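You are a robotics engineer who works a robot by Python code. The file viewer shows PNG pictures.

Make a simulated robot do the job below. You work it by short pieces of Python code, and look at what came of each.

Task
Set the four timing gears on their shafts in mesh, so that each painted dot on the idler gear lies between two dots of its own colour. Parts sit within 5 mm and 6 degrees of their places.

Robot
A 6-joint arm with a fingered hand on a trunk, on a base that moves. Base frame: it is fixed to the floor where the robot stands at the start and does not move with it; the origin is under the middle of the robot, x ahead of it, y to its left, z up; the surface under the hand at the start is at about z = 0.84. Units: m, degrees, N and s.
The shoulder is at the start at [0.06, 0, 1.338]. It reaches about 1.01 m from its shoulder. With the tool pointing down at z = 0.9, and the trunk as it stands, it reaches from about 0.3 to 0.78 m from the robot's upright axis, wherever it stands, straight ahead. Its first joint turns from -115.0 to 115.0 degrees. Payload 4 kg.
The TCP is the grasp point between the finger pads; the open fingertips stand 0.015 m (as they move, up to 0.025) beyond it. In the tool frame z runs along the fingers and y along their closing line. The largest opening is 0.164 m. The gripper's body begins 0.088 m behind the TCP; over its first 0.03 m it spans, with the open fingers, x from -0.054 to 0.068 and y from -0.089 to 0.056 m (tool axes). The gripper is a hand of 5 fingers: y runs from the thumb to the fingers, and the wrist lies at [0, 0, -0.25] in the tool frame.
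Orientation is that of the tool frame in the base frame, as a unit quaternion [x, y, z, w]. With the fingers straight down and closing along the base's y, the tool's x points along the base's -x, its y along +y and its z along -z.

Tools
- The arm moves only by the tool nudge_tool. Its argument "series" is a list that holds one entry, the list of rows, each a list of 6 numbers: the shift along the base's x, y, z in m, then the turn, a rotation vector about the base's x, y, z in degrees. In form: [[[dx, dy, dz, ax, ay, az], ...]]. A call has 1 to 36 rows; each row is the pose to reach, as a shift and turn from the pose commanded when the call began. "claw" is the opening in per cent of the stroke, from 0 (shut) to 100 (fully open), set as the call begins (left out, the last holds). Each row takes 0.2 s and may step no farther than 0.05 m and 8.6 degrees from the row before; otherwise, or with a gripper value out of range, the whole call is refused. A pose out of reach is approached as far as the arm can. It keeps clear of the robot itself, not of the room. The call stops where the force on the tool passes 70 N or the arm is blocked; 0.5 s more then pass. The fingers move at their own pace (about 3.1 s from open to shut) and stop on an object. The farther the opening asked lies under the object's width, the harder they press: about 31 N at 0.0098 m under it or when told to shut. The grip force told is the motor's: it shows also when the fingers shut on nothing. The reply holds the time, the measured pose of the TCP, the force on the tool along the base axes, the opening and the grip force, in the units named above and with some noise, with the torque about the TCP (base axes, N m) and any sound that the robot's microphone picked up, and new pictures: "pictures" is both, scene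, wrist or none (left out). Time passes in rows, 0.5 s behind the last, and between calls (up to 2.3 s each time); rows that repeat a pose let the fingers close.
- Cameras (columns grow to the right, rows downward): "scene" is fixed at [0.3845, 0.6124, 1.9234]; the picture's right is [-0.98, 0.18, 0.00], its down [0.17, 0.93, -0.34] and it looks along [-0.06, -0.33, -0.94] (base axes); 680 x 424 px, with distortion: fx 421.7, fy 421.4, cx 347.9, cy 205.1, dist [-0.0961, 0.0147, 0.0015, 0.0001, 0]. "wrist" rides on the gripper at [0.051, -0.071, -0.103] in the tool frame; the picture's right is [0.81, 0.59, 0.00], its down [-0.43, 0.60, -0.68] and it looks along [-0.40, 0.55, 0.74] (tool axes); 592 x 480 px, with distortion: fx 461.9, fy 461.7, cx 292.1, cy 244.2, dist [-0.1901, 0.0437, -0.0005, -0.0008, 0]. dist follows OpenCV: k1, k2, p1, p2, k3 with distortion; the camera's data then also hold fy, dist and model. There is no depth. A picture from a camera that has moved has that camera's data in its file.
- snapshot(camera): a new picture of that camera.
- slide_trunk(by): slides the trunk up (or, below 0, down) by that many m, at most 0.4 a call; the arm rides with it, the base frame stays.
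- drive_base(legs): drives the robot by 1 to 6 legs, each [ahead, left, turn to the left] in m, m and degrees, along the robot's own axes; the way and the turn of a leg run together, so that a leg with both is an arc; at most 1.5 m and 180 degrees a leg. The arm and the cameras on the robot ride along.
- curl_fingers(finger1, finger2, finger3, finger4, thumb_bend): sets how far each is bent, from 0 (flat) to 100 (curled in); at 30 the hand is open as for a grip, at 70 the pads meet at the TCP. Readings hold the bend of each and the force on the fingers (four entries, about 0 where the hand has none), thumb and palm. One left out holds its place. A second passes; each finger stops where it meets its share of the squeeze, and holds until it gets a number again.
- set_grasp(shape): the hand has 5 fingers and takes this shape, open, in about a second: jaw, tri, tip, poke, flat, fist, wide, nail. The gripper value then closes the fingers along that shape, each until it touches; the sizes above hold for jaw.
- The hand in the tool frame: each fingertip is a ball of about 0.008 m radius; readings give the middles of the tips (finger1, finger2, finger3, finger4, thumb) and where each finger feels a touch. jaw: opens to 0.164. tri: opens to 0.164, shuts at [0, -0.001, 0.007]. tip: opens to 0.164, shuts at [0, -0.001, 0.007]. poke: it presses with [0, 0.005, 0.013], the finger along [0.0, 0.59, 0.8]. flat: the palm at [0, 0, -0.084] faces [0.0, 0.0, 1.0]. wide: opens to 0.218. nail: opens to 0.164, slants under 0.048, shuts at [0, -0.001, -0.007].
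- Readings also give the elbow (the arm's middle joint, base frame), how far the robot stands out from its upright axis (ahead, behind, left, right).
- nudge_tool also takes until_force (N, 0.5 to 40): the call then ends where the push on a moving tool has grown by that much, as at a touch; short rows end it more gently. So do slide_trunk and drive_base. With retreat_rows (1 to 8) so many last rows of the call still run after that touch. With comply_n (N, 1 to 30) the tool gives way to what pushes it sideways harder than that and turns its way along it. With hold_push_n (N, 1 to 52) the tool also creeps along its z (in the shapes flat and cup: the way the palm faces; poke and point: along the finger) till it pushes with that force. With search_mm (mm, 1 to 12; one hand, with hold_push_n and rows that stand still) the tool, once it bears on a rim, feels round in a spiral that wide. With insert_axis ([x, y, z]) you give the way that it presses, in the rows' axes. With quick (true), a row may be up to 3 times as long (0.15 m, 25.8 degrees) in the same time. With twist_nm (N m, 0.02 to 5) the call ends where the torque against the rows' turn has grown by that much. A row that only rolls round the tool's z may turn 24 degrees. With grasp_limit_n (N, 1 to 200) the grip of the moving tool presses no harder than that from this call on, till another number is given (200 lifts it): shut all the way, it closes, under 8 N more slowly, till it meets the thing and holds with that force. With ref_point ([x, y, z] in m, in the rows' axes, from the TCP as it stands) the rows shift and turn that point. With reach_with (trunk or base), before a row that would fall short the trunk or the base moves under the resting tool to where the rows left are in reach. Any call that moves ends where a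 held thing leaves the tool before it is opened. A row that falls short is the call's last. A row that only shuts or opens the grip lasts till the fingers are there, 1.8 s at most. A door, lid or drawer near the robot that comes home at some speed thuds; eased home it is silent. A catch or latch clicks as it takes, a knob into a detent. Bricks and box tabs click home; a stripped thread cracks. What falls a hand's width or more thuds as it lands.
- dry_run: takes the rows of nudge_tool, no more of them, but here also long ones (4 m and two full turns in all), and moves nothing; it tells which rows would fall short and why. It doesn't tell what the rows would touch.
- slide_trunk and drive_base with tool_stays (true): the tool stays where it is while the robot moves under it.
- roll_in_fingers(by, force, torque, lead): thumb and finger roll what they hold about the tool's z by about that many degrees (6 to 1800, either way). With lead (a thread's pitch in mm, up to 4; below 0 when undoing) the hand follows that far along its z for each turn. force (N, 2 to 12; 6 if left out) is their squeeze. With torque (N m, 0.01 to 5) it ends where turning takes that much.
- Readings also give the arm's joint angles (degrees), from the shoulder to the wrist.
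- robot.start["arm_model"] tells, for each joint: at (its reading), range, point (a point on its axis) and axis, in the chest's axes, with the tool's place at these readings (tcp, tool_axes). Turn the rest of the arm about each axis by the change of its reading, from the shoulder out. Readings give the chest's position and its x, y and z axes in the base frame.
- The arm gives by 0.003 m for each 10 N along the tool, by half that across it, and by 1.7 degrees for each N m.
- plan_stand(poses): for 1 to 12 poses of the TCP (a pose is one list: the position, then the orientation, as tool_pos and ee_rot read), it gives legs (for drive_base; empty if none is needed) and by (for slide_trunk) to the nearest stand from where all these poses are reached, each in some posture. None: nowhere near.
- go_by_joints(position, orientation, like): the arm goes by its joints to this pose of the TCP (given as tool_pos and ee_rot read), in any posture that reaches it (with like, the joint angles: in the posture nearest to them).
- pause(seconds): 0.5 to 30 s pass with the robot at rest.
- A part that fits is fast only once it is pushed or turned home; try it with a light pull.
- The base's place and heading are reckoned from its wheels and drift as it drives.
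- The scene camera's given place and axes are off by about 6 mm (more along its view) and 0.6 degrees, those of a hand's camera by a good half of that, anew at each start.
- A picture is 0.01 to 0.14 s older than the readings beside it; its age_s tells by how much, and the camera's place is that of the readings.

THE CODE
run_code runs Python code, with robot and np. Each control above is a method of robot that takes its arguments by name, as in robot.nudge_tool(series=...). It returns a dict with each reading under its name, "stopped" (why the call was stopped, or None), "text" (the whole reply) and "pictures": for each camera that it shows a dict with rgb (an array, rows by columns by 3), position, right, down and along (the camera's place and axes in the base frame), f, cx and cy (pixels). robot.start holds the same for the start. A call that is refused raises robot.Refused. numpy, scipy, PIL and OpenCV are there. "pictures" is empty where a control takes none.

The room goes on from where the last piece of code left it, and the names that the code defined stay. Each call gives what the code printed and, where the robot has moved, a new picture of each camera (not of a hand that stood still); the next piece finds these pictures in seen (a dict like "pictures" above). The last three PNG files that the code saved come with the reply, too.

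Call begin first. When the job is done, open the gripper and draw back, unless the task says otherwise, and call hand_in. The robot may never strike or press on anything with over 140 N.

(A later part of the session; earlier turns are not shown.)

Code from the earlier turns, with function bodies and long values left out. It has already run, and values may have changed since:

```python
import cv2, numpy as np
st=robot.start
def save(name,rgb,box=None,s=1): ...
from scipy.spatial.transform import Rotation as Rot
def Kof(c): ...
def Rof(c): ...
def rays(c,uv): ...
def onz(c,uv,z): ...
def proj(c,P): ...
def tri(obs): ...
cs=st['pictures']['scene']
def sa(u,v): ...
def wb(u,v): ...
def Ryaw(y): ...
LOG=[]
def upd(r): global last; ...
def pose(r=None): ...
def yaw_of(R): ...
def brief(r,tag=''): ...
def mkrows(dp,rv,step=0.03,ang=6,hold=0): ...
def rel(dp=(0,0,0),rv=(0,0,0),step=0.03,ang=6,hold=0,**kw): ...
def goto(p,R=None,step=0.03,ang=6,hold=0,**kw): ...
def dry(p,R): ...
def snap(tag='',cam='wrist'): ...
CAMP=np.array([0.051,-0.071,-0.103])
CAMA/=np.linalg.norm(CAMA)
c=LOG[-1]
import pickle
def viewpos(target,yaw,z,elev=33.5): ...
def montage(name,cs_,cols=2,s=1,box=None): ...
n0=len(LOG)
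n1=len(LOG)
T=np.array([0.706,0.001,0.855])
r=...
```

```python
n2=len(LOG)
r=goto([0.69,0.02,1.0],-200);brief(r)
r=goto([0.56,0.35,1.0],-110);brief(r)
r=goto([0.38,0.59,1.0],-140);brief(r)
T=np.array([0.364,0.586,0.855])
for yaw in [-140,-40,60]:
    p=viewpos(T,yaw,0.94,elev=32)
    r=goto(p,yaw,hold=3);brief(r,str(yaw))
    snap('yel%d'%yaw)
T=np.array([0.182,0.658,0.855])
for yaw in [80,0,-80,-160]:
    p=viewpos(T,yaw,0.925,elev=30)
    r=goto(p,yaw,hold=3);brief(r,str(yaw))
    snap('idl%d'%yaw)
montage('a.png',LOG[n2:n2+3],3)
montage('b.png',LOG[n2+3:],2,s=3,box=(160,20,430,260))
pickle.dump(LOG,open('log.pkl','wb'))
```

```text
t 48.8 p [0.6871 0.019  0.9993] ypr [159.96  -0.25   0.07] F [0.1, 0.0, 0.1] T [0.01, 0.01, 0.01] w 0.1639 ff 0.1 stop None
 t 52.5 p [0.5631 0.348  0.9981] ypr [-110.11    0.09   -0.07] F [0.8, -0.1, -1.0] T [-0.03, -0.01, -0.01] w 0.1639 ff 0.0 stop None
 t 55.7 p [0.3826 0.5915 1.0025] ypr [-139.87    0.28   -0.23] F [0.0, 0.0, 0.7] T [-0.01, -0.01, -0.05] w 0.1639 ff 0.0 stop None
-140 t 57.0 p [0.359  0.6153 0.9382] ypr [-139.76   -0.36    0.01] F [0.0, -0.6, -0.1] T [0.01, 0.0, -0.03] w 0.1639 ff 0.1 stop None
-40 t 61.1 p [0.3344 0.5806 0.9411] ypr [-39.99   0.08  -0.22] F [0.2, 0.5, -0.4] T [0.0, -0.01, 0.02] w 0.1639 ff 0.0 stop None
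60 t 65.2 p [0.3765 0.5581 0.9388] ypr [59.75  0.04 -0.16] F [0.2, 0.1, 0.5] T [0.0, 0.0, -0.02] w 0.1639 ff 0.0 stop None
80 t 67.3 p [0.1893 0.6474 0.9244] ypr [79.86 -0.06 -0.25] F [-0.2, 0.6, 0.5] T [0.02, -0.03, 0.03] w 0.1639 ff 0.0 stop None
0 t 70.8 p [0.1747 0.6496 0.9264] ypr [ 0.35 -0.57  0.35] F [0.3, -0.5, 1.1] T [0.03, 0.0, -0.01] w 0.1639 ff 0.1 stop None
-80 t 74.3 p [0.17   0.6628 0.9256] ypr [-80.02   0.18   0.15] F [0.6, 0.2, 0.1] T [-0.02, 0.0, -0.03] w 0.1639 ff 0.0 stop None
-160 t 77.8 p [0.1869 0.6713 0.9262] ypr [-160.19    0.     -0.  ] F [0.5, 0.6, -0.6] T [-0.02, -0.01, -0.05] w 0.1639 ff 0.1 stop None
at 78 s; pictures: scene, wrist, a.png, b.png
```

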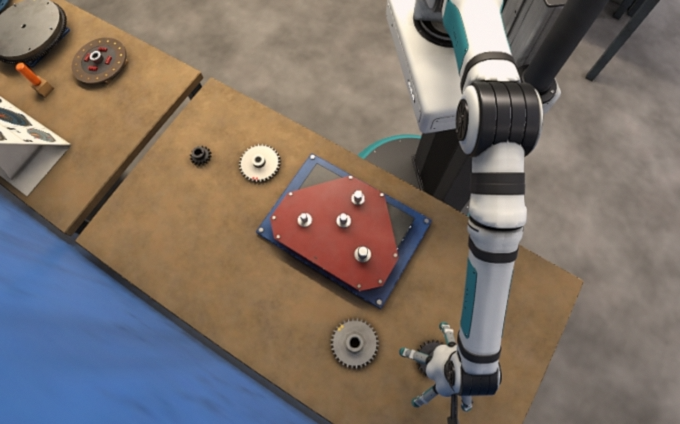

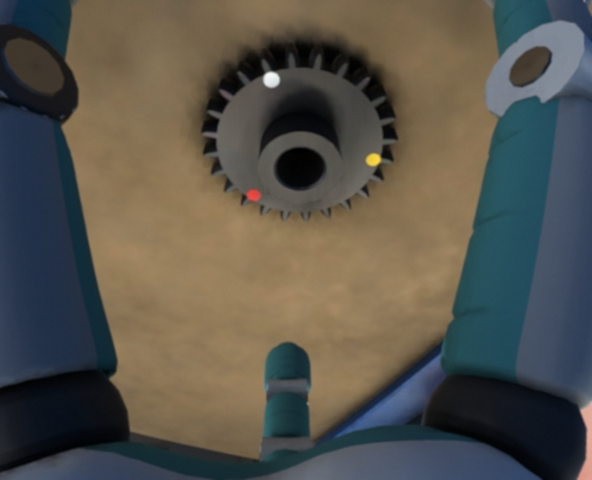

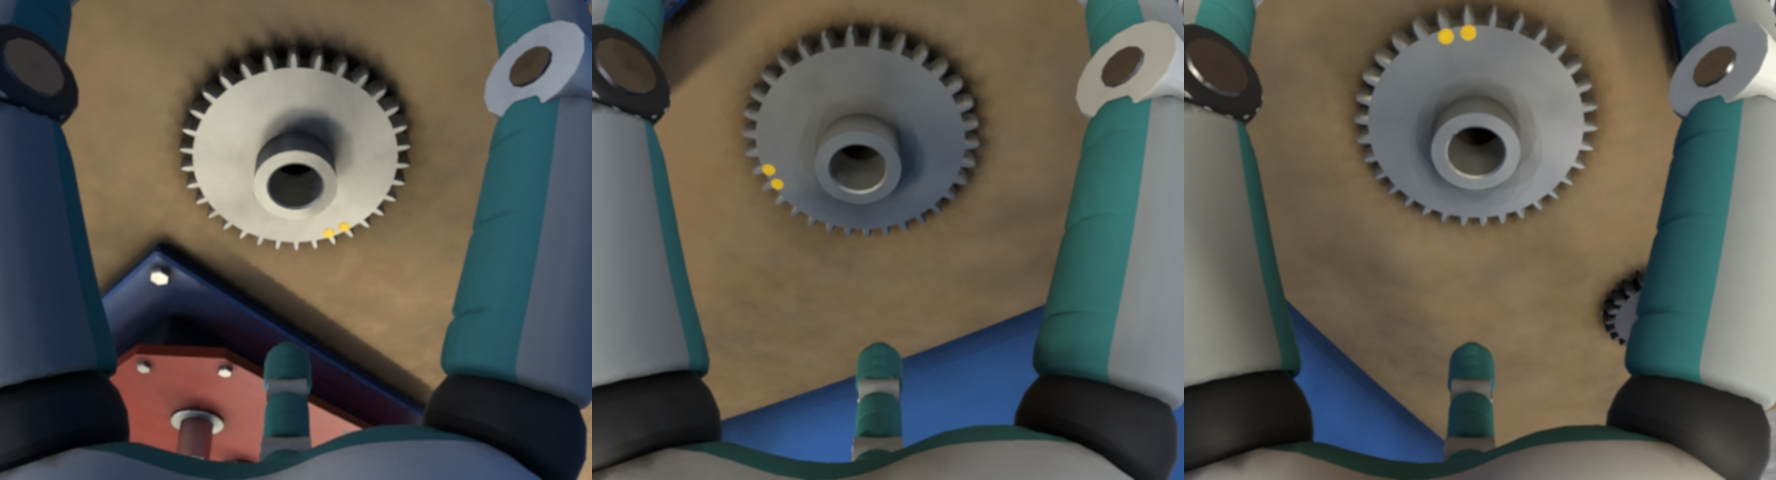

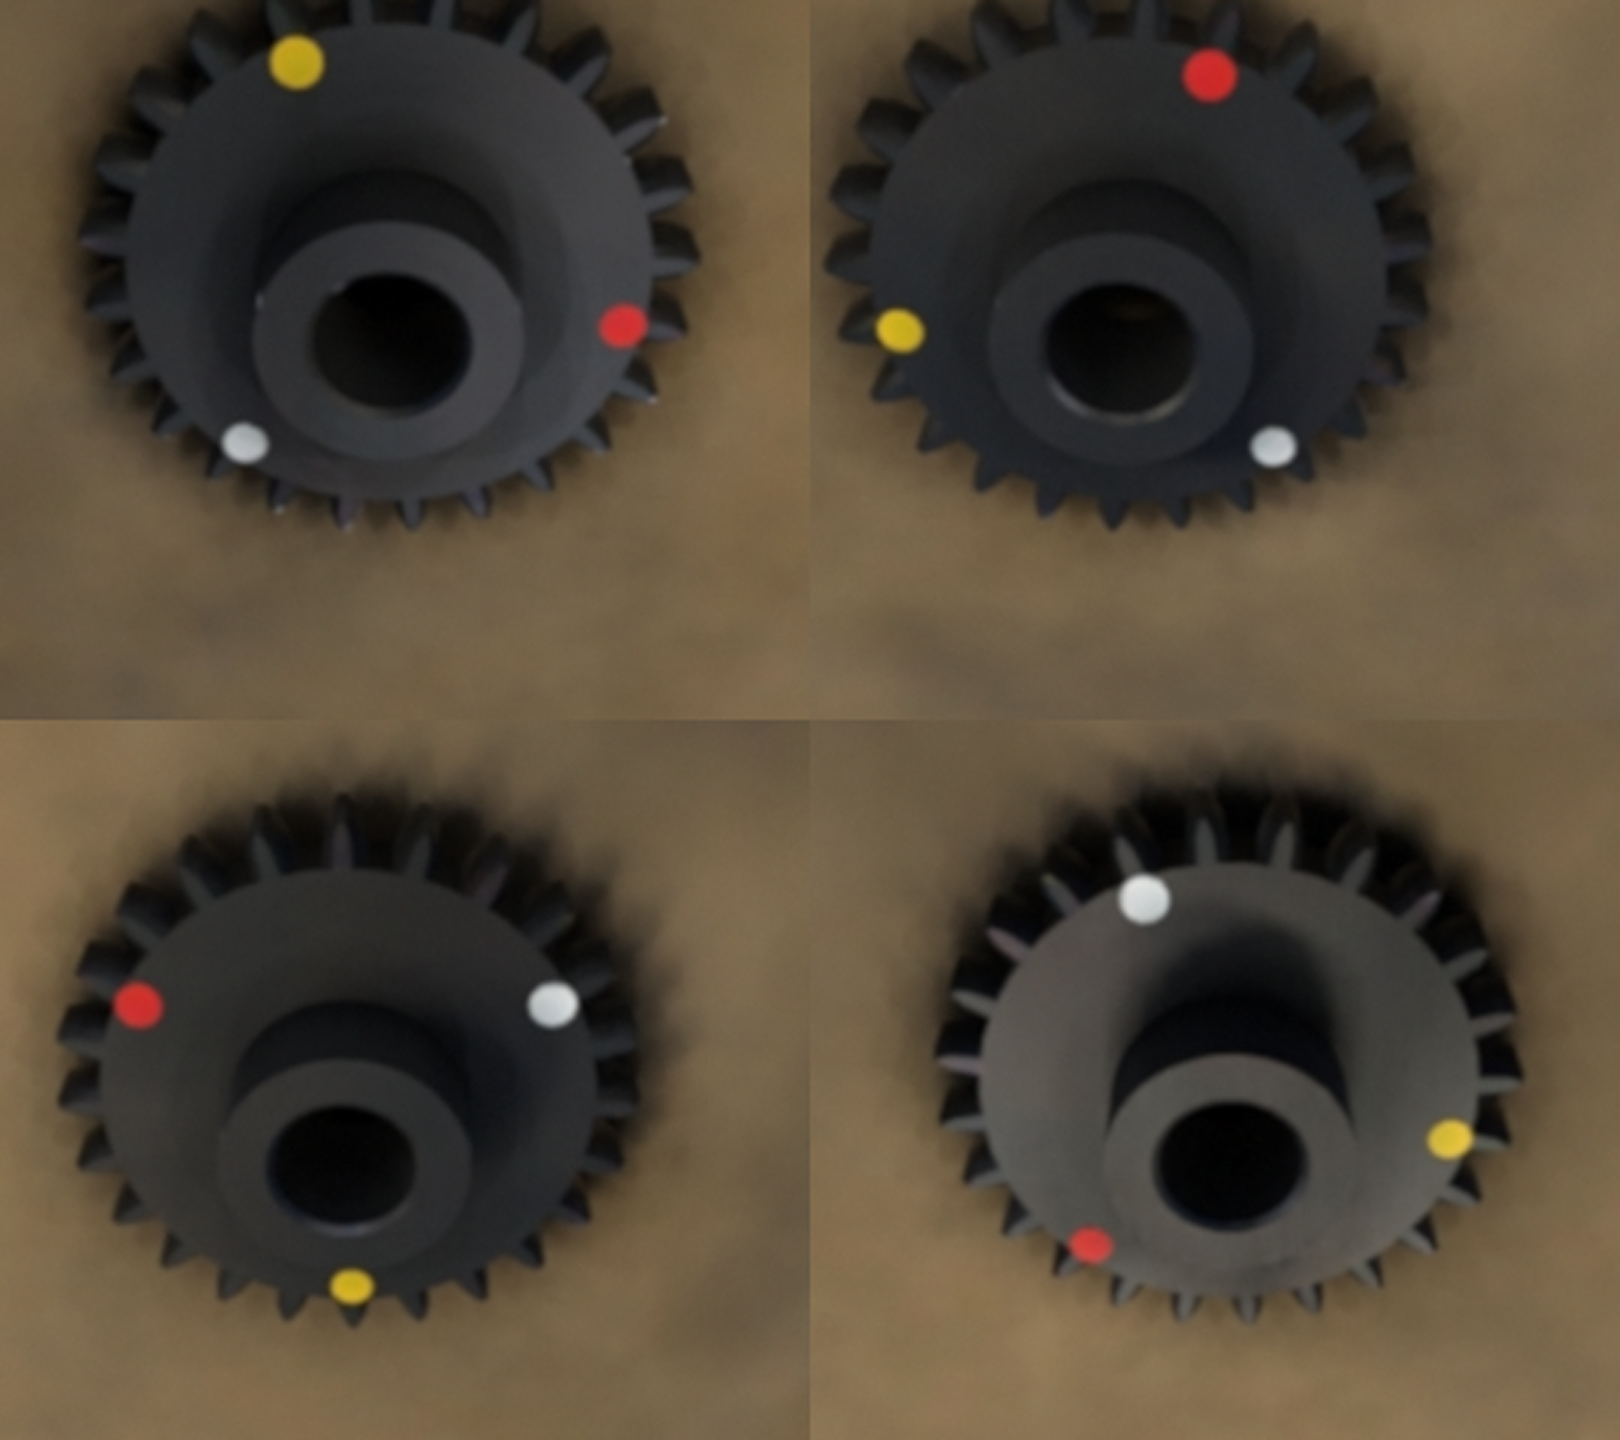

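```python
from scipy import ndimage as ndi
from scipy.optimize import least_squares
for i,c in enumerate(LOG):
    Rt=Rot.from_quat(c['tq'])
    print(i,c['tag'],Rt.inv().apply(c['position']-c['tp']),Rt.inv().apply(c['along']),Rt.inv().apply(c['right']),c['age_s'])
def blob(c,uv,rad=12):
    im=c['rgb'].astype(float);u,v=int(round(uv[0])),int(round(uv[1]))
    x0,y0=max(u-rad,0),max(v-rad,0)
    P=im[y0:v+rad+1,x0:u+rad+1]
    col=np.median(im[v-1:v+2,u-1:u+2].reshape(-1,3),0)
    yy,xx=np.mgrid[:P.shape[0],:P.shape[1]]
    rr=np.hypot(xx+x0-uv[0],yy+y0-uv[1])
    bg=np.median(P[(rr>rad-2.5)&(rr<rad)],0)
    d=np.linalg.norm(P-col,axis=2)/np.linalg.norm(col-bg)
    m=d<0.5
    m2=ndi.binary_opening(m,iterations=2)
    l,n=ndi.label(m2);k=l[v-y0,u-x0]
    if k==0: return np.array(uv,float),0
    mm=ndi.binary_dilation(l==k,iterations=2)
    w=np.clip((0.7-d)/0.4,0,1)*mm
    return np.array([(w*xx).sum()/w.sum()+x0,(w*yy).sum()/w.sum()+y0]),w.sum()
```

```text
0 plate0 [ 0.0509 -0.0698 -0.1028] [-0.3966  0.5474  0.7369] [ 0.8099  0.5868 -0.0001] 0.043
1 plate0 [ 0.0525 -0.0689 -0.1022] [-0.3965  0.5481  0.7365] [ 0.81    0.5865 -0.0004] 0.04
2 plate50 [ 0.0508 -0.0703 -0.1024] [-0.3993  0.5461  0.7365] [0.8075 0.5899 0.0005] 0.034
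3 plate-50 [ 0.0526 -0.0712 -0.1031] [-0.3985  0.5477  0.7358] [ 0.8083  0.5888 -0.0007] 0.025
4 plate-100 [ 0.0504 -0.0713 -0.1013] [-0.3985  0.547   0.7361] [0.8088 0.588  0.0009] 0.02
5 plate-150 [ 0.053  -0.072  -0.1022] [-0.3976  0.5484  0.7357] [ 0.8082  0.5889 -0.0021] 0.048
6 plate-200 [ 0.0505 -0.0717 -0.1017] [-0.3973  0.5506  0.7343] [ 0.8104  0.586  -0.0009] 0.043
7 red-160 [ 0.0507 -0.0713 -0.1028] [-0.3991  0.5485  0.7348] [0.8088 0.5881 0.0004] 0.03
8 red-60 [ 0.0505 -0.072  -0.1034] [-0.3983  0.5471  0.7362] [ 0.8081  0.5891 -0.0006] 0.021
9 red40 [ 0.0523 -0.0704 -0.1043] [-0.3998  0.5477  0.7349] [0.8089 0.5879 0.0019] 0.046
10 blk40 [ 0.0508 -0.0696 -0.1016] [-0.3981  0.5495  0.7346] [ 0.8084  0.5887 -0.0022] 0.04
11 blk-40 [ 0.0523 -0.0708 -0.1035] [-0.3978  0.5489  0.7351] [0.8099 0.5866 0.0002] 0.033
12 blk-120 [ 0.051  -0.0718 -0.1023] [-0.3995  0.5473  0.7355] [ 0.8074  0.5901 -0.0007] 0.025
13 blk-200 [ 0.051  -0.0689 -0.1021] [-0.4007  0.5468  0.7351] [0.8082 0.5889 0.0025] 0.051
14 yel-140 [ 0.0523 -0.0707 -0.1044] [-0.4     0.5466  0.7357] [0.8079 0.5892 0.0016] 0.031
15 yel-40 [ 0.0523 -0.0715 -0.1019] [-0.3988  0.5466  0.7363] [0.808  0.5892 0.0002] 0.023
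16 yel60 [ 0.0518 -0.0691 -0.1026] [-0.3969  0.5484  0.7361] [0.8105 0.5857 0.0008] 0.047
17 idl80 [ 0.0512 -0.0711 -0.102 ] [-0.3973  0.5498  0.7347] [ 0.8101  0.5863 -0.0008] 0.043
18 idl0 [ 0.0518 -0.0693 -0.1037] [-0.398   0.5472  0.7363] [0.8091 0.5876 0.0007] 0.035
19 idl-80 [ 0.0532 -0.0721 -0.1022] [-0.3993  0.5506  0.7332] [ 0.8086  0.5884 -0.0014] 0.028
20 idl-160 [ 0.0507 -0.0712 -0.1019] [-0.3967  0.5488  0.7358] [ 0.8097  0.587  -0.0014] 0.02
at 78 s; pictures: none, as the robot has not moved
```

```python
import time
t0=time.time()
cc=[robot.snapshot(camera='wrist')['pictures']['wrist'] for i in range(12)]
print(time.time()-t0)
P=np.array([c['position'] for c in cc]);print(P,P.std(0))
A=np.array([c['along'] for c in cc]);print(A.std(0))
print(LOG[-1]['position'])
print([np.abs(c['rgb'].astype(float)-cc[0]['rgb']).mean() for c in cc])
for c in cc[:6]: print(blob(c,(374,160)))
t0=time.time()
for i in range(4):
    r=upd(robot.pause(seconds=0.5));brief(r)
print(time.time()-t0)
```

```text
10.50112509727478
[[0.2105 0.7555 1.0281]
 [0.2105 0.7555 1.0281]
 [0.2105 0.7555 1.0281]
 [0.2105 0.7555 1.0281]
 [0.2105 0.7555 1.0281]
 [0.2105 0.7555 1.0281]
 [0.2105 0.7555 1.0281]
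 [0.2105 0.7555 1.0281]
 [0.2105 0.7555 1.0281]
 [0.2105 0.7555 1.0281]
 [0.2105 0.7555 1.0281]
 [0.2105 0.7555 1.0281]] [0. 0. 0.]
[0. 0. 0.]
[0.2105 0.7555 1.0281]
[np.float64(0.0), np.float64(3.3335045983483482), np.float64(2.27186913475976), np.float64(7.864796828078078), np.float64(6.117488973348348), np.float64(2.511369181681682), np.float64(2.075431681681682), np.float64(12.00007859421922), np.float64(4.470737143393394), np.float64(7.483354448198198), np.float64(4.239700638138138), np.float64(1.6325626407657658)]
(array([372.953 , 159.3019]), np.float64(139.3857290942427))
(array([372.9622, 159.2963]), np.float64(139.39491083153237))
(array([372.9548, 159.3065]), np.float64(139.53312929025003))
(array([372.96  , 159.3004]), np.float64(139.71963592807094))
(array([372.9559, 159.3026]), np.float64(139.94303949880918))
(array([372.9651, 159.305 ]), np.float64(139.06509472261197))
 t 78.3 p [0.1869 0.6713 0.9262] ypr [-160.19    0.     -0.  ] F [-1.1, 1.0, -0.5] T [0.03, 0.02, 0.01] w 0.1639 ff 0.0 stop None
 t 78.8 p [0.1869 0.6713 0.9262] ypr [-160.19    0.     -0.  ] F [0.4, 0.6, -0.2] T [0.0, -0.01, -0.01] w 0.1639 ff 0.0 stop None
 t 79.3 p [0.1869 0.6713 0.9262] ypr [-160.19    0.     -0.  ] F [-0.1, 0.1, -0.1] T [0.0, 0.01, 0.01] w 0.1639 ff 0.1 stop None
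 t 79.8 p [0.1869 0.6713 0.9262] ypr [-160.19    0.     -0.  ] F [-0.4, -0.1, 0.6] T [0.02, -0.01, 0.03] w 0.1639 ff 0.0 stop None
1.4638755321502686
at 80 s; pictures: scene, wrist
```

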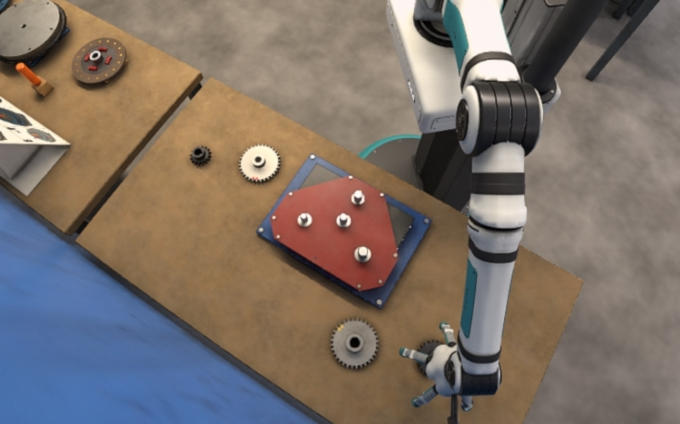

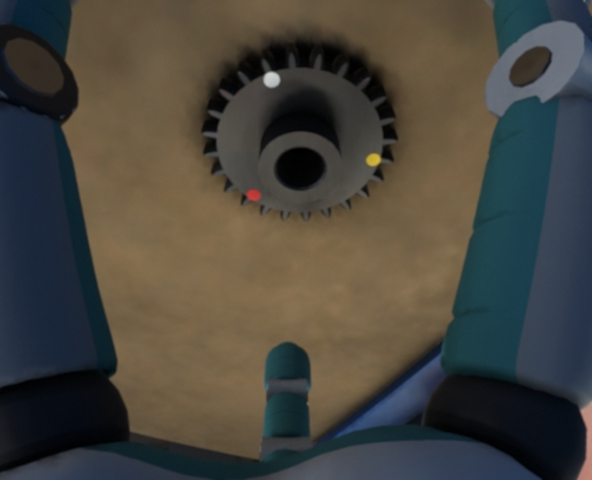

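```python
def mb(i,u,v): # blk montage
    return (170+((u%750)+.5)/3-.5,40+((v%660)+.5)/3-.5)
def mi(u,v): return (160+((u%810)+.5)/3-.5,20+((v%720)+.5)/3-.5)
man={
 'r1':{7:(276,47),8:(978-592,158),9:(1450-1184,224)},
 'r2':{7:(299,48),8:(970-592,174),9:(1433-1184,218)},
 'w1':{10:mb(0,277,174),13:mb(0,1214,916)},
 'w2':{10:mb(0,251,220),13:mb(0,1186,871)},
 'y1':{14:(345,228),15:(777-592,184),16:(1446-1184,36)},
 'y2':{14:(329,233),15:(768-592,170),16:(1468-1184,33)},
 'iy':{17:mi(297,62),18:mi(900,330),19:mi(351,1286),20:mi(1449,1139)},
 'ir':{17:mi(623,326),18:mi(1210,75),19:mi(139,1005),20:mi(1090,1246)},
 'iw':{17:mi(245,442),18:mi(1273,446),19:mi(553,1004),20:mi(1144,899)},
}
OBS=[]
for k,d in man.items():
    for i,uv in d.items():
        q,a=blob(LOG[i],uv,13)
        OBS.append((k,i,q));print(k,i,np.round(uv,1),np.round(q,2),round(a))
for k in man:
    print(k,tri([(LOG[i],q) for kk,i,q in OBS if kk==k]))
Rnom=Rot.concatenate([Rot.from_quat(c['tq']).inv()*Rot.from_matrix(Rof(c).T) for c in LOG]).mean()
Pnom=np.mean([Rot.from_quat(c['tq']).inv().apply(c['position']-c['tp']) for c in LOG],0)
print(Pnom,Rnom.as_matrix().T)
def adj(c,x,src='cam',e=None):
    d=dict(c)
    if src=='cam': R=Rot.from_matrix(Rof(c).T);p=np.array(c['position'])
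    else:
        Rt=Rot.from_quat(c['tq']);R=Rt*Rnom;p=c['tp']+Rt.apply(Pnom)
    p=p+R.apply(x[:3]);R=R*Rot.from_rotvec(x[3:6])
    if e is not None:
        p=p+e[:3];R=Rot.from_rotvec(e[3:6])*R
    M=R.as_matrix().T
    d['position']=p;d['right'],d['down'],d['along']=M
    return d
names=list(man)
for src in ['cam','tool']:
    P0=np.array([tri([(LOG[i],q) for kk,i,q in OBS if kk==k])[0] for k in names])
    def res(x):
        P=x[6:].reshape(-1,3);cam={i:adj(LOG[i],x[:6],src) for i in set(o[1] for o in OBS)}
        return np.r_[np.concatenate([proj(cam[i],P[names.index(k)])[0]-q for k,i,q in OBS]),x[:3]/0.004*0.5,x[3:6]/0.007*.5]
    s=least_squares(res,np.r_[np.zeros(6),P0.ravel()],x_scale=1e-3)
    print(src,s.x[:3],np.degrees(s.x[3:6]),np.sqrt(np.mean(s.fun[:-6]**2)))
    print(s.x[6:].reshape(-1,3))
```

```text
r1 7 [276  47] [276.    46.29] 184
r1 8 [386 158] [385.16 157.78] 107
r1 9 [266 224] [265.24 223.57] 77
r2 7 [299  48] [298.92  48.14] 180
r2 8 [378 174] [378.   173.42] 103
r2 9 [249 218] [248.9  218.05] 80
w1 10 [262.   97.7] [261.83  97.5 ] 151
w1 13 [324.3 125. ] [324.64 124.88] 136
w2 10 [253.3 113. ] [253.23 113.12] 141
w2 13 [315. 110.] [315.61 110.07] 148
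y1 14 [345 228] [343.86 226.69] 52
y1 15 [185 184] [184.79 183.63] 96
y1 16 [262  36] [261.5  36. ] 178
y2 14 [329 233] [328.58 232.86] 51
y2 15 [176 170] [176.28 169.28] 103
y2 16 [284  33] [283.85  32.3 ] 185
iy 17 [258.7  40.3] [258.44  40.27] 240
iy 18 [189.7 129.7] [189.42 129.77] 167
iy 19 [276.7 208.3] [276.75 208.48] 122
iy 20 [372.7 159.3] [372.95 159.3 ] 142
ir 17 [367.3 128.3] [367.29 128.22] 167
ir 18 [293.   44.7] [292.86  44.66] 229
ir 19 [206.  114.7] [205.63 114.71] 179
ir 20 [253. 195.] [253.15 194.72] 119
iw 17 [241.3 167. ] [241.08 167.36] 145
iw 18 [314.  168.3] [314.15 168.63] 143
iw 19 [344.  114.3] [344.03 114.39] 183
iw 20 [271.   79.3] [270.92  79.2 ] 204
r1 (array([0.5471, 0.1039, 0.8455]), [6.655144447758961, 2.398719339623868, 4.841983874842012])
r2 (array([0.556 , 0.1005, 0.8455]), [6.63174724151098, 2.235262758013357, 4.935660422902128])
w1 (array([ 0.7163, -0.0112,  0.8475]), [2.5789357110911006, 2.4780979722122547])
w2 (array([ 0.7197, -0.0039,  0.8475]), [2.36281923038936, 2.3711499630797026])
y1 (array([0.3956, 0.5385, 0.8466]), [2.0752168696033753, 1.4648915543364072, 4.036189058899327])
y2 (array([0.3877, 0.5333, 0.8466]), [2.0991563897753127, 1.5375038200377062, 4.131414813161472])
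iy (array([0.2172, 0.6344, 0.8462]), [4.979865301311197, 4.937542065475385, 4.275261537941683, 5.146999088463053])
ir (array([0.1573, 0.6306, 0.8461]), [3.928890243235809, 5.911497633076752, 4.8524029407326825, 4.8986190314946025])
iw (array([0.1838, 0.6844, 0.8462]), [3.9670687665600037, 4.605722174570702, 5.134058809028744, 6.249057454738535])
[ 0.0516 -0.0707 -0.1026] [[ 0.8089  0.588  -0.0001]
 [-0.4325  0.5949 -0.6775]
 [-0.3983  0.5481  0.7355]]
cam [ 0.0046 -0.0075 -0.0194] [ 0.2474 -0.5176 -0.0356] 0.8659761337699976
[[ 0.5487  0.1124  0.8213]
 [ 0.5591  0.1084  0.8213]
 [ 0.7178 -0.015   0.8198]
 [ 0.722  -0.0063  0.8198]
 [ 0.4008  0.5309  0.8223]
 [ 0.3915  0.5249  0.8223]
 [ 0.2241  0.6299  0.8191]
 [ 0.1525  0.6255  0.8193]
 [ 0.1842  0.6898  0.8193]]
tool [ 0.0055 -0.0131 -0.0157] [-0.4808 -0.8676  0.5597] 0.8352523839951147
[[ 0.5501  0.1123  0.8176]
 [ 0.5604  0.1082  0.8176]
 [ 0.7181 -0.0151  0.8142]
 [ 0.7224 -0.0064  0.8142]
 [ 0.401   0.5307  0.8192]
 [ 0.3917  0.5249  0.8192]
 [ 0.2236  0.6287  0.8164]
 [ 0.1526  0.6252  0.8166]
 [ 0.1849  0.6887  0.8164]]
at 80 s; pictures: none, as the robot has not moved
```

```python
rng=np.random.default_rng(1)
T=np.array([0.186,0.651,0.848])
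TIPS=np.array(st['fingertips'])
c0=LOG[0]
def pose_for(T,R,uv,d):
    n=cv2.undistortPoints(np.array([[uv]],float),Kof(c0),c0['dist']).ravel()
    v=np.r_[n,1];v/=np.linalg.norm(v)
    cp=T-(R*Rnom).apply(v)*d
    return cp-R.apply(Pnom)
plan=[]
for yaw in np.linspace(-160,60,16):
    for k in range(200):
        R=Rot.from_rotvec(np.radians(np.r_[rng.uniform(-16,16,2),0]))*Ryaw(yaw)
        p=pose_for(T,R,(rng.uniform(180,400),rng.uniform(90,290)),rng.uniform(0.2,0.33))
        tips=p+R.apply(TIPS);w=p+R.apply([0,0,-0.25])
        if tips[:,2].min()>0.92 and np.hypot(*w[:2])<0.74 and p[2]<1.05 and p[1]>0.5: break
    plan.append((p,R))
n3=len(LOG)
for p,R in plan:
    r=goto(p,R,hold=3);brief(r)
    snap('cal')
montage('a.png',LOG[n3:],4,s=0.7)
pickle.dump(LOG,open('log.pkl','wb'))
```

```text
t 80.9 p [0.1819 0.6745 0.9501] ypr [-160.24  -11.9    -1.43] F [-0.1, -0.2, 0.1] T [0.01, -0.02, -0.01] w 0.1639 ff 0.1 stop None
 t 82.4 p [0.2255 0.6865 1.038 ] ypr [-145.47    1.45    6.99] F [-0.6, -0.2, 0.3] T [-0.01, -0.02, 0.03] w 0.1639 ff 0.1 stop None
 t 83.8 p [0.1931 0.7018 1.0204] ypr [-130.88   10.99    4.71] F [-0.7, 0.5, 0.2] T [0.02, 0.03, 0.0] w 0.1639 ff 0.2 stop None
 t 85.3 p [0.1318 0.6807 1.0147] ypr [-115.99    0.44    0.27] F [-0.6, 0.7, 0.4] T [0.03, -0.02, -0.01] w 0.1639 ff 0.2 stop None
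 t 86.6 p [0.0927 0.655  1.0036] ypr [-101.21   -7.93    5.18] F [0.2, 0.1, -0.1] T [0.0, 0.0, 0.0] w 0.1639 ff 0.0 stop None
 t 87.9 p [0.1692 0.6544 0.9571] ypr [-86.04 -10.2    6.05] F [-0.3, 0.2, 0.2] T [-0.03, 0.01, 0.0] w 0.1639 ff 0.0 stop None
 t 89.3 p [0.082  0.6611 0.9727] ypr [-72.41 -12.69  -2.32] F [0.8, -0.1, 0.1] T [0.02, -0.02, -0.03] w 0.1639 ff 0.1 stop None
 t 90.8 p [0.0761 0.5952 0.9713] ypr [-56.98  -2.47   4.79] F [-0.8, -0.3, 0.8] T [0.04, -0.02, 0.01] w 0.1639 ff 0.0 stop None
 t 92.3 p [0.1648 0.6082 0.9652] ypr [-42.92  11.16   2.67] F [-0.6, -0.4, 0.8] T [-0.01, -0.02, -0.01] w 0.1639 ff 0.1 stop None
 t 93.8 p [0.1182 0.5553 0.976 ] ypr [-27.83   2.13  -5.73] F [-0.1, -0.3, 0.2] T [0.0, 0.02, -0.02] w 0.1639 ff 0.1 stop None
 t 95.3 p [0.0995 0.6025 0.9973] ypr [-12.77  -9.73   7.36] F [0.7, 0.3, 0.2] T [0.03, -0.01, -0.01] w 0.1639 ff 0.1 stop None
 t 97.2 p [0.1766 0.5774 0.9597] ypr [ 1.73 15.12 -3.47] F [-0.3, -0.2, -0.9] T [-0.02, 0.01, 0.0] w 0.1639 ff 0.0 stop None
 t 98.7 p [0.2143 0.5861 1.0339] ypr [15.83 -3.16 -6.04] F [0.6, 0.3, 1.3] T [0.01, 0.0, -0.03] w 0.1639 ff 0.1 stop None
 t 100.2 p [0.1884 0.5858 0.9512] ypr [31.07 -4.86  8.26] F [-0.6, 1.3, -0.7] T [0.0, 0.05, 0.01] w 0.1639 ff 0.0 stop None
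 t 101.9 p [0.1992 0.5528 0.9527] ypr [45.99 16.08 -6.36] F [-0.3, -0.8, 0.1] T [0.02, 0.01, -0.03] w 0.1639 ff 0.1 stop None
 t 103.6 p [0.179  0.639  0.9507] ypr [59.83 -4.17 -1.96] F [-0.3, -0.1, -0.4] T [-0.04, 0.03, -0.01] w 0.1639 ff 0.0 stop None
at 104 s; pictures: scene, wrist, a.png
```

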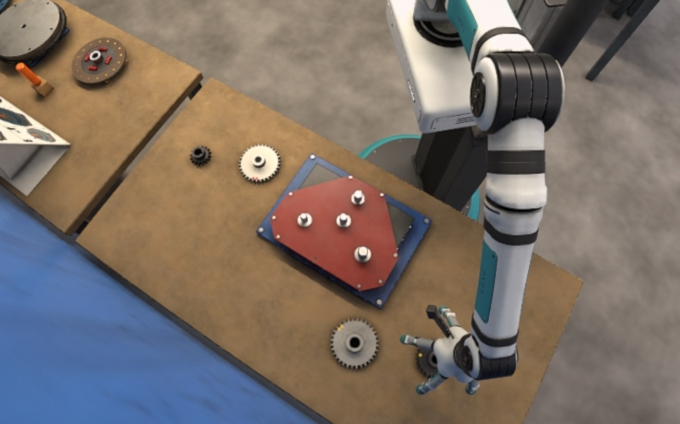

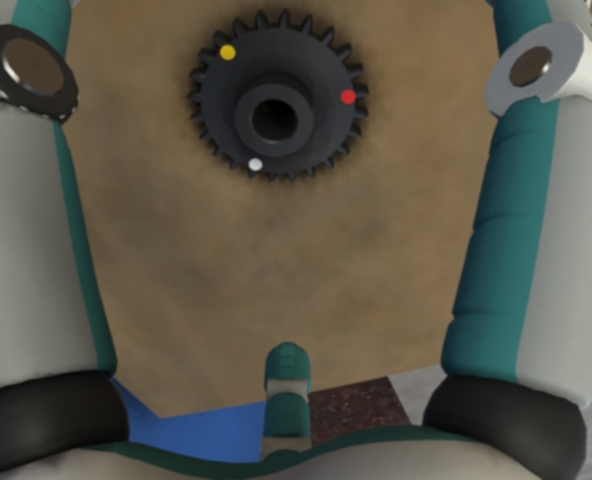

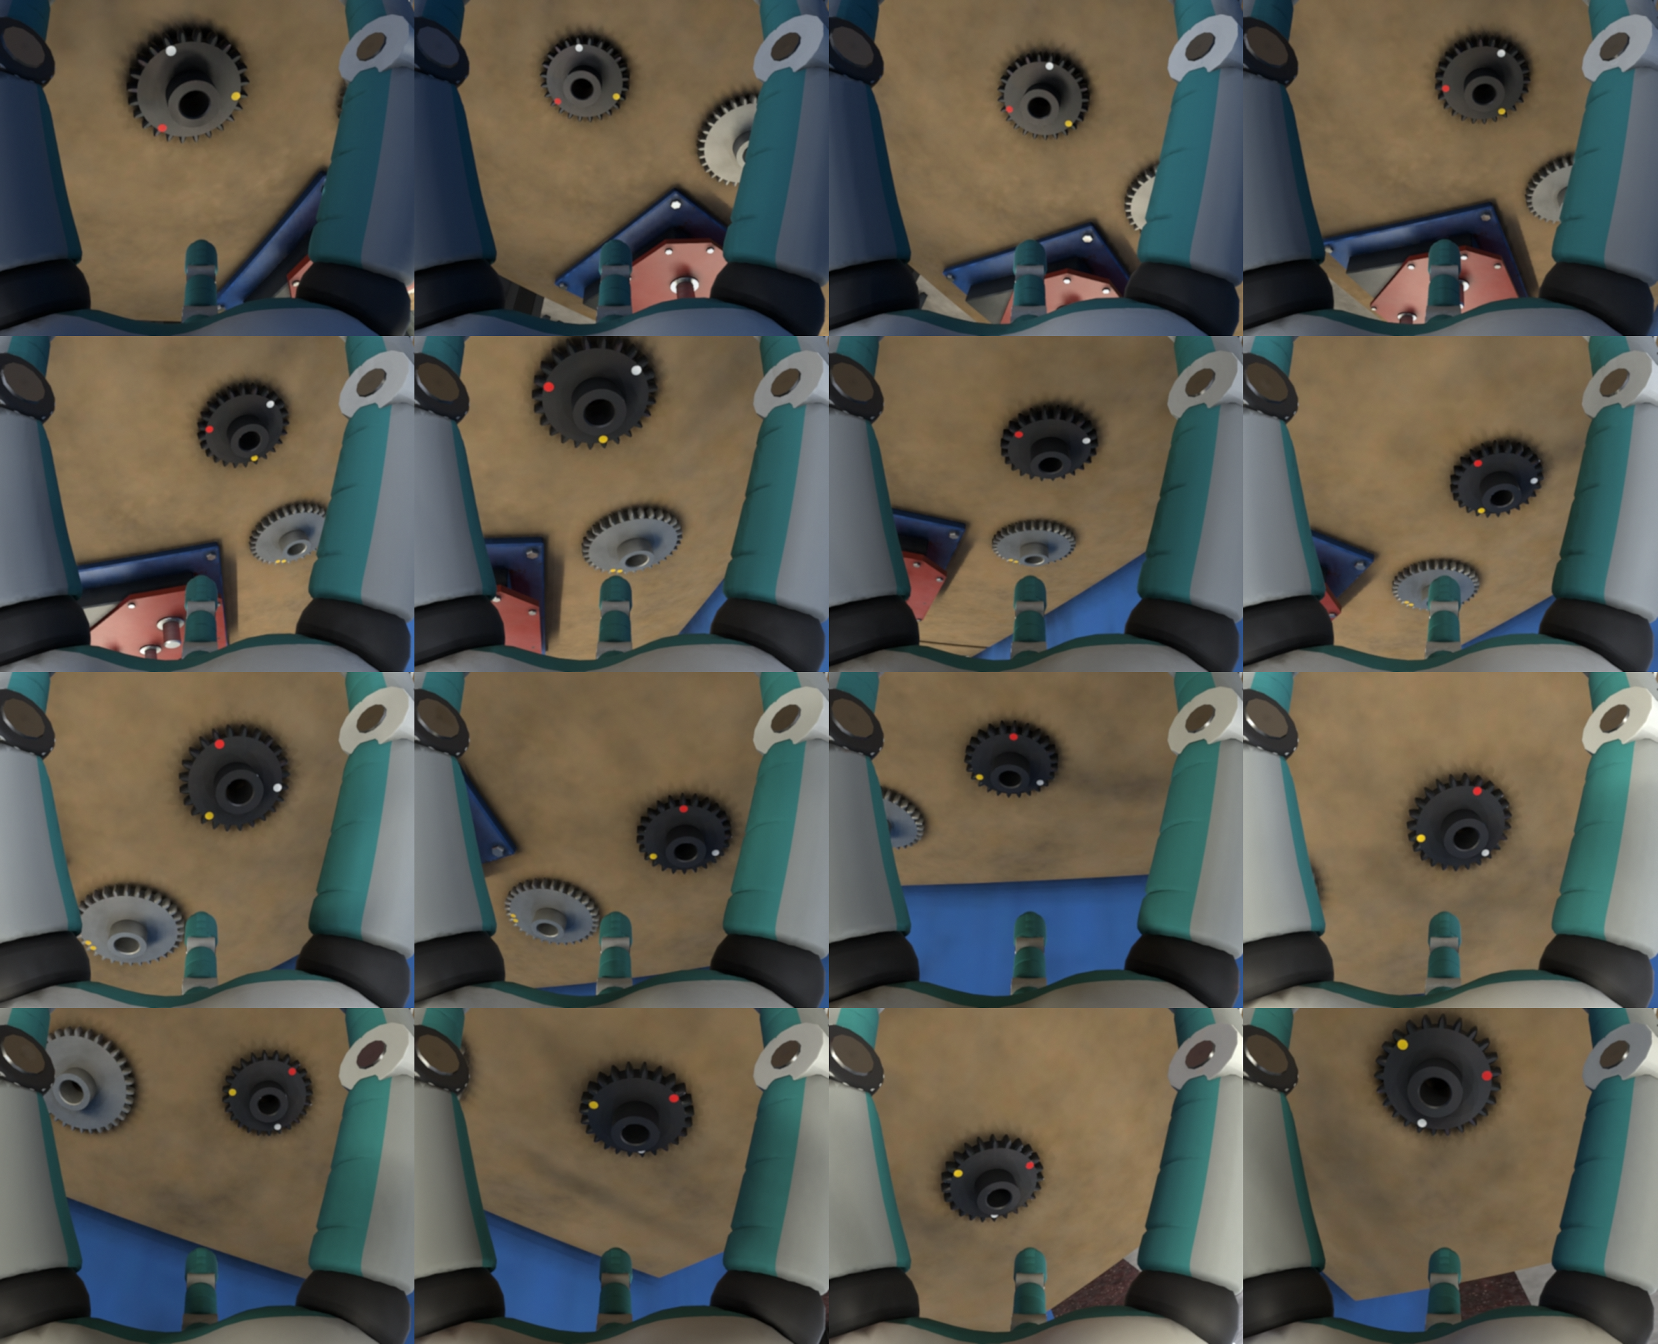

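```python
def score(im,col):
    im=im.astype(float);r,g,b=im[...,0],im[...,1],im[...,2]
    if col=='r': return r-np.maximum(g,b)*1.3
    if col=='y': return np.minimum(r,g*1.2)-b*1.8
    return np.minimum(np.minimum(r,g),b)
def finddot(c,uv,col,srch=12,rad=11):
    s=ndi.gaussian_filter(score(c['rgb'],col),2.0)
    yy,xx=np.mgrid[:s.shape[0],:s.shape[1]]
    s[np.hypot(xx-uv[0],yy-uv[1])>srch]=-1e9
    v,u=np.unravel_index(s.argmax(),s.shape)
    return blob(c,(u,v),rad)
Pi={k:tri([(LOG[i],q) for kk,i,q in OBS if kk==k])[0] for k in ['iy','ir','iw']}
OBS=[o for o in OBS if o[1]<n3]
for i in range(n3,len(LOG)):
    for k in Pi:
        if k=='iw' and i-n3 in (13,14): continue
        uv=proj(LOG[i],Pi[k])[0]
        q,a=finddot(LOG[i],uv,k[1])
        if a>20: OBS.append((k,i,q))
        else: print('miss',k,i)
for src in ['cam','tool']:
    P0=np.array([tri([(LOG[i],q) for kk,i,q in OBS if kk==k])[0] for k in names])
    def res(x):
        P=x[6:].reshape(-1,3);cam={i:adj(LOG[i],x[:6],src) for i in set(o[1] for o in OBS)}
        return np.r_[np.concatenate([proj(cam[i],P[names.index(k)])[0]-q for k,i,q in OBS]),x[:3]/0.004*1,x[3:6]/0.007*1]
    s=least_squares(res,np.r_[np.zeros(6),P0.ravel()],x_scale=1e-3)
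    print(src,s.x[:3],np.degrees(s.x[3:6]),np.sqrt(np.mean(s.fun[:-6]**2)))
    print(s.x[6:].reshape(-1,3))
    f=s.fun[:-6].reshape(-1,2)
    for i in sorted(set(o[1] for o in OBS)):
        print(i,np.round(np.array([f[j] for j,o in enumerate(OBS) if o[1]==i]).ravel(),1))
```

```text
miss iy 27
cam [ 0.0031  0.0044 -0.0054] [ 0.2612 -0.2738 -0.2501] 1.0380149066349706
[[ 0.547   0.1048  0.8498]
 [ 0.556   0.1014  0.8498]
 [ 0.7159 -0.0123  0.8517]
 [ 0.7194 -0.0049  0.8517]
 [ 0.3959  0.5386  0.8507]
 [ 0.3879  0.5333  0.8507]
 [ 0.2177  0.6343  0.8501]
 [ 0.1572  0.6301  0.8501]
 [ 0.1838  0.6847  0.8499]]
7 [ 1.4 -0.4  1.4 -0.4]
8 [-0.3  0.  -0.3  0.1]
9 [1.9 0.6 1.9 0.4]
10 [-1.1 -0.7 -1.3 -0.8]
13 [-1.3  0.7 -1.4  0.7]
14 [-1.1 -0.7 -1.1 -0.6]
15 [-0.9  0.4 -0.9  0.4]
16 [-0.6  0.1 -0.6  0.1]
17 [-0.3  0.8 -0.6  0.8  0.2  0.3]
18 [ 0.1 -3.2 -0.2 -3.  -0.2 -3.1]
19 [0.7 1.2 0.6 1.3 0.2 1. ]
20 [1.2 0.4 1.5 0.2 1.6 0.3]
21 [-0.7  0.3 -0.6  0.1 -0.9 -0.2]
22 [-0.9  0.1 -0.9 -0.1 -0.8 -0.3]
23 [ 0.1 -2.6 -0.  -2.8 -0.  -3.2]
24 [ 0.1  0.8  0.1  0.7 -0.1  0.7]
25 [0.4 0.2 0.4 0.3 0.3 0.2]
26 [-0.2  2.4 -0.2  2.3 -0.4  2.2]
27 [-0.6 -0.3 -0.3 -0.3]
28 [-0.1 -1.7 -0.3 -2.  -0.4 -1.8]
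29 [ 1.2 -0.1  1.3  0.4  0.7  0.2]
30 [0.2 1.2 0.2 1.  0.3 1. ]
31 [0.6 1.2 0.6 0.9 0.9 1.2]
32 [ 0.1  0.   0.4 -0.4  0.5  0.2]
33 [-0.9  0.7 -0.6  0.7 -0.5  0.7]
34 [ 1.5 -1.   1.8 -0.6]
35 [-1.7 -0.7 -1.7 -0.2]
36 [ 0.2  0.5 -0.1  0.7  0.2  0.3]
tool [ 0.0022  0.0035 -0.0058] [-0.2405 -0.0401 -0.2773] 0.8544138534482262
[[ 0.5476  0.105   0.8509]
 [ 0.5566  0.1016  0.8509]
 [ 0.7164 -0.0121  0.8509]
 [ 0.7199 -0.0047  0.8509]
 [ 0.397   0.5389  0.8522]
 [ 0.3891  0.5336  0.8522]
 [ 0.2179  0.6339  0.8524]
 [ 0.1578  0.6296  0.8524]
 [ 0.1841  0.6839  0.8522]]
7 [ 0.4 -1.6  0.5 -1.5]
8 [-2.8  0.  -2.9  0. ]
9 [1.1 1.9 1.1 1.8]
10 [-0.8 -0.5 -0.9 -0.6]
13 [-0.8  0.5 -1.   0.5]
14 [ 1.3 -0.1  1.2 -0.1]
15 [-1.5 -1.5 -1.5 -1.4]
16 [-0.4  1.2 -0.4  1.2]
17 [-0.4 -0.5 -0.2 -0.7  0.1 -0.8]
18 [ 0.3 -0.4  0.6 -0.4  0.5 -0.5]
19 [ 1.2  0.2  0.9  0.1  1.5 -0. ]
20 [1.  0.9 1.7 0.4 1.7 1.4]
21 [-0.2  0.1 -0.1 -0.1 -0.3 -0.1]
22 [ 0.  -0.5  0.1 -0.5  0.1 -0.7]
23 [-1.4  0.3 -1.6  0.3 -1.5  0.1]
24 [-0.1  1.4  0.   1.5  0.1  1.7]
25 [-0.1 -1.4 -0.4 -0.9 -0.1 -1.3]
26 [-0.5  0.2 -1.1  0.2 -0.6 -0.2]
27 [0.9 0.6 0.9 0.4]
28 [-0.2 -1.1 -0.1 -0.6 -0.5 -0.8]
29 [0.2 1.  0.2 1.3 0.1 1.3]
30 [ 0.4 -0.1  0.6 -0.2  0.7  0. ]
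31 [ 0.6 -0.7  0.6 -0.8  0.8 -0.7]
32 [ 0.6 -0.5  0.7 -0.5  0.5 -0.5]
33 [-0.1  0.8  0.3  0.8  0.1  0.8]
34 [-0.2 -0.1 -0.5  0.1]
35 [ 0.2  0.2  0.4 -0.1]
36 [-0.5 -0.2 -0.2 -0.1 -0.2 -0.2]
at 104 s; pictures: none, as the robot has not moved
```

```python
def basepose(c):
    R1=Rot.from_matrix(Rof(c).T);p1=np.array(c['position'])
    Rt=Rot.from_quat(c['tq']);R2=Rt*Rnom;p2=c['tp']+Rt.apply(Pnom)
    return (p1+p2)/2,Rot.concatenate([R1,R2]).mean()
def adj(c,x=None,e=None):
    if x is None: x=XC
    d=dict(c)
    if 'bp' not in c: c['bp']=basepose(c)
    p,R=c['bp']
    p=p+R.apply(x[:3]);R=R*Rot.from_rotvec(x[3:6])
    if e is not None:
        p=p+e[:3];R=Rot.from_rotvec(e[3:6])*R
    M=R.as_matrix().T
    d['position']=p;d['right'],d['down'],d['along']=M
    return d
ids=sorted(set(o[1] for o in OBS))
def res(x):
    P=x[6:6+3*len(names)].reshape(-1,3);E=x[6+3*len(names):].reshape(-1,6)
    cam={i:adj(LOG[i],x[:6],E[j]) for j,i in enumerate(ids)}
    return np.r_[np.concatenate([proj(cam[i],P[names.index(k)])[0]-q for k,i,q in OBS])/0.12,x[:3]/0.004,x[3:6]/0.007,(E[:,:3]/0.0004).ravel(),(E[:,3:]/0.0012).ravel(),(P[:,2]-P[:,2].mean())/0.0001]
s=least_squares(res,np.r_[np.zeros(6),P0.ravel(),np.zeros(6*len(ids))],x_scale=1e-3)
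XC=s.x[:6].copy();DOT=dict(zip(names,s.x[6:6+3*len(names)].reshape(-1,3)))
E=s.x[6+3*len(names):].reshape(-1,6);EV=dict(zip(ids,E))
cov=np.linalg.inv(s.jac.T@s.jac);sd=np.sqrt(np.diag(cov))
print(XC[:3],np.degrees(XC[3:]),sd[:3],np.degrees(sd[3:6]),sd[6:12])
print(DOT);print(E.std(0),np.sqrt(np.mean(s.fun[:2*len(OBS)]**2)))
def ortho(c,cxy,z,half=0.06,n=600):
    g=(np.arange(n)+.5)/n*2*half-half
    X,Y=np.meshgrid(cxy[0]+g,cxy[1]-g)
    uv=proj(c,np.c_[X.ravel(),Y.ravel(),np.full(X.size,z)]).reshape(n,n,2).astype(np.float32)
    return cv2.remap(np.ascontiguousarray(c['rgb']),uv[...,0],uv[...,1],cv2.INTER_CUBIC)
def gam(im,g=0.6): return (255*(im/255.)**g).astype(np.uint8)
def A(i): return adj(LOG[i],XC,EV.get(i))
zt=DOT['iy'][2]
ims=[gam(ortho(A(i),cxy,zt)) for i,cxy in [(7,(0.537,0.058)),(13,(0.706,0)),(14,(0.366,0.578)),(20,(0.186,0.649))]]
montage('a.png',ims,2)
```

```text
[ 0.0022  0.0036 -0.0044] [-0.0154 -0.0959 -0.1153] [0.0003 0.0005 0.0007] [0.0564 0.0916 0.1107] [0.0003 0.0003 0.0007 0.0003 0.0003 0.0007]
{'r1': array([0.5473, 0.1046, 0.8511]), 'r2': array([0.5563, 0.1012, 0.8511]), 'w1': array([ 0.7161, -0.0121,  0.8511]), 'w2': array([ 0.7196, -0.0048,  0.8511]), 'y1': array([0.3963, 0.5389, 0.8512]), 'y2': array([0.3883, 0.5337, 0.8511]), 'iy': array([0.2177, 0.634 , 0.8512]), 'ir': array([0.1577, 0.63  , 0.8511]), 'iw': array([0.1841, 0.6841, 0.8511])}
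[0.0002 0.0003 0.0003 0.0006 0.0006 0.0004] 0.4075112606853884
at 104 s; pictures: a.png
```

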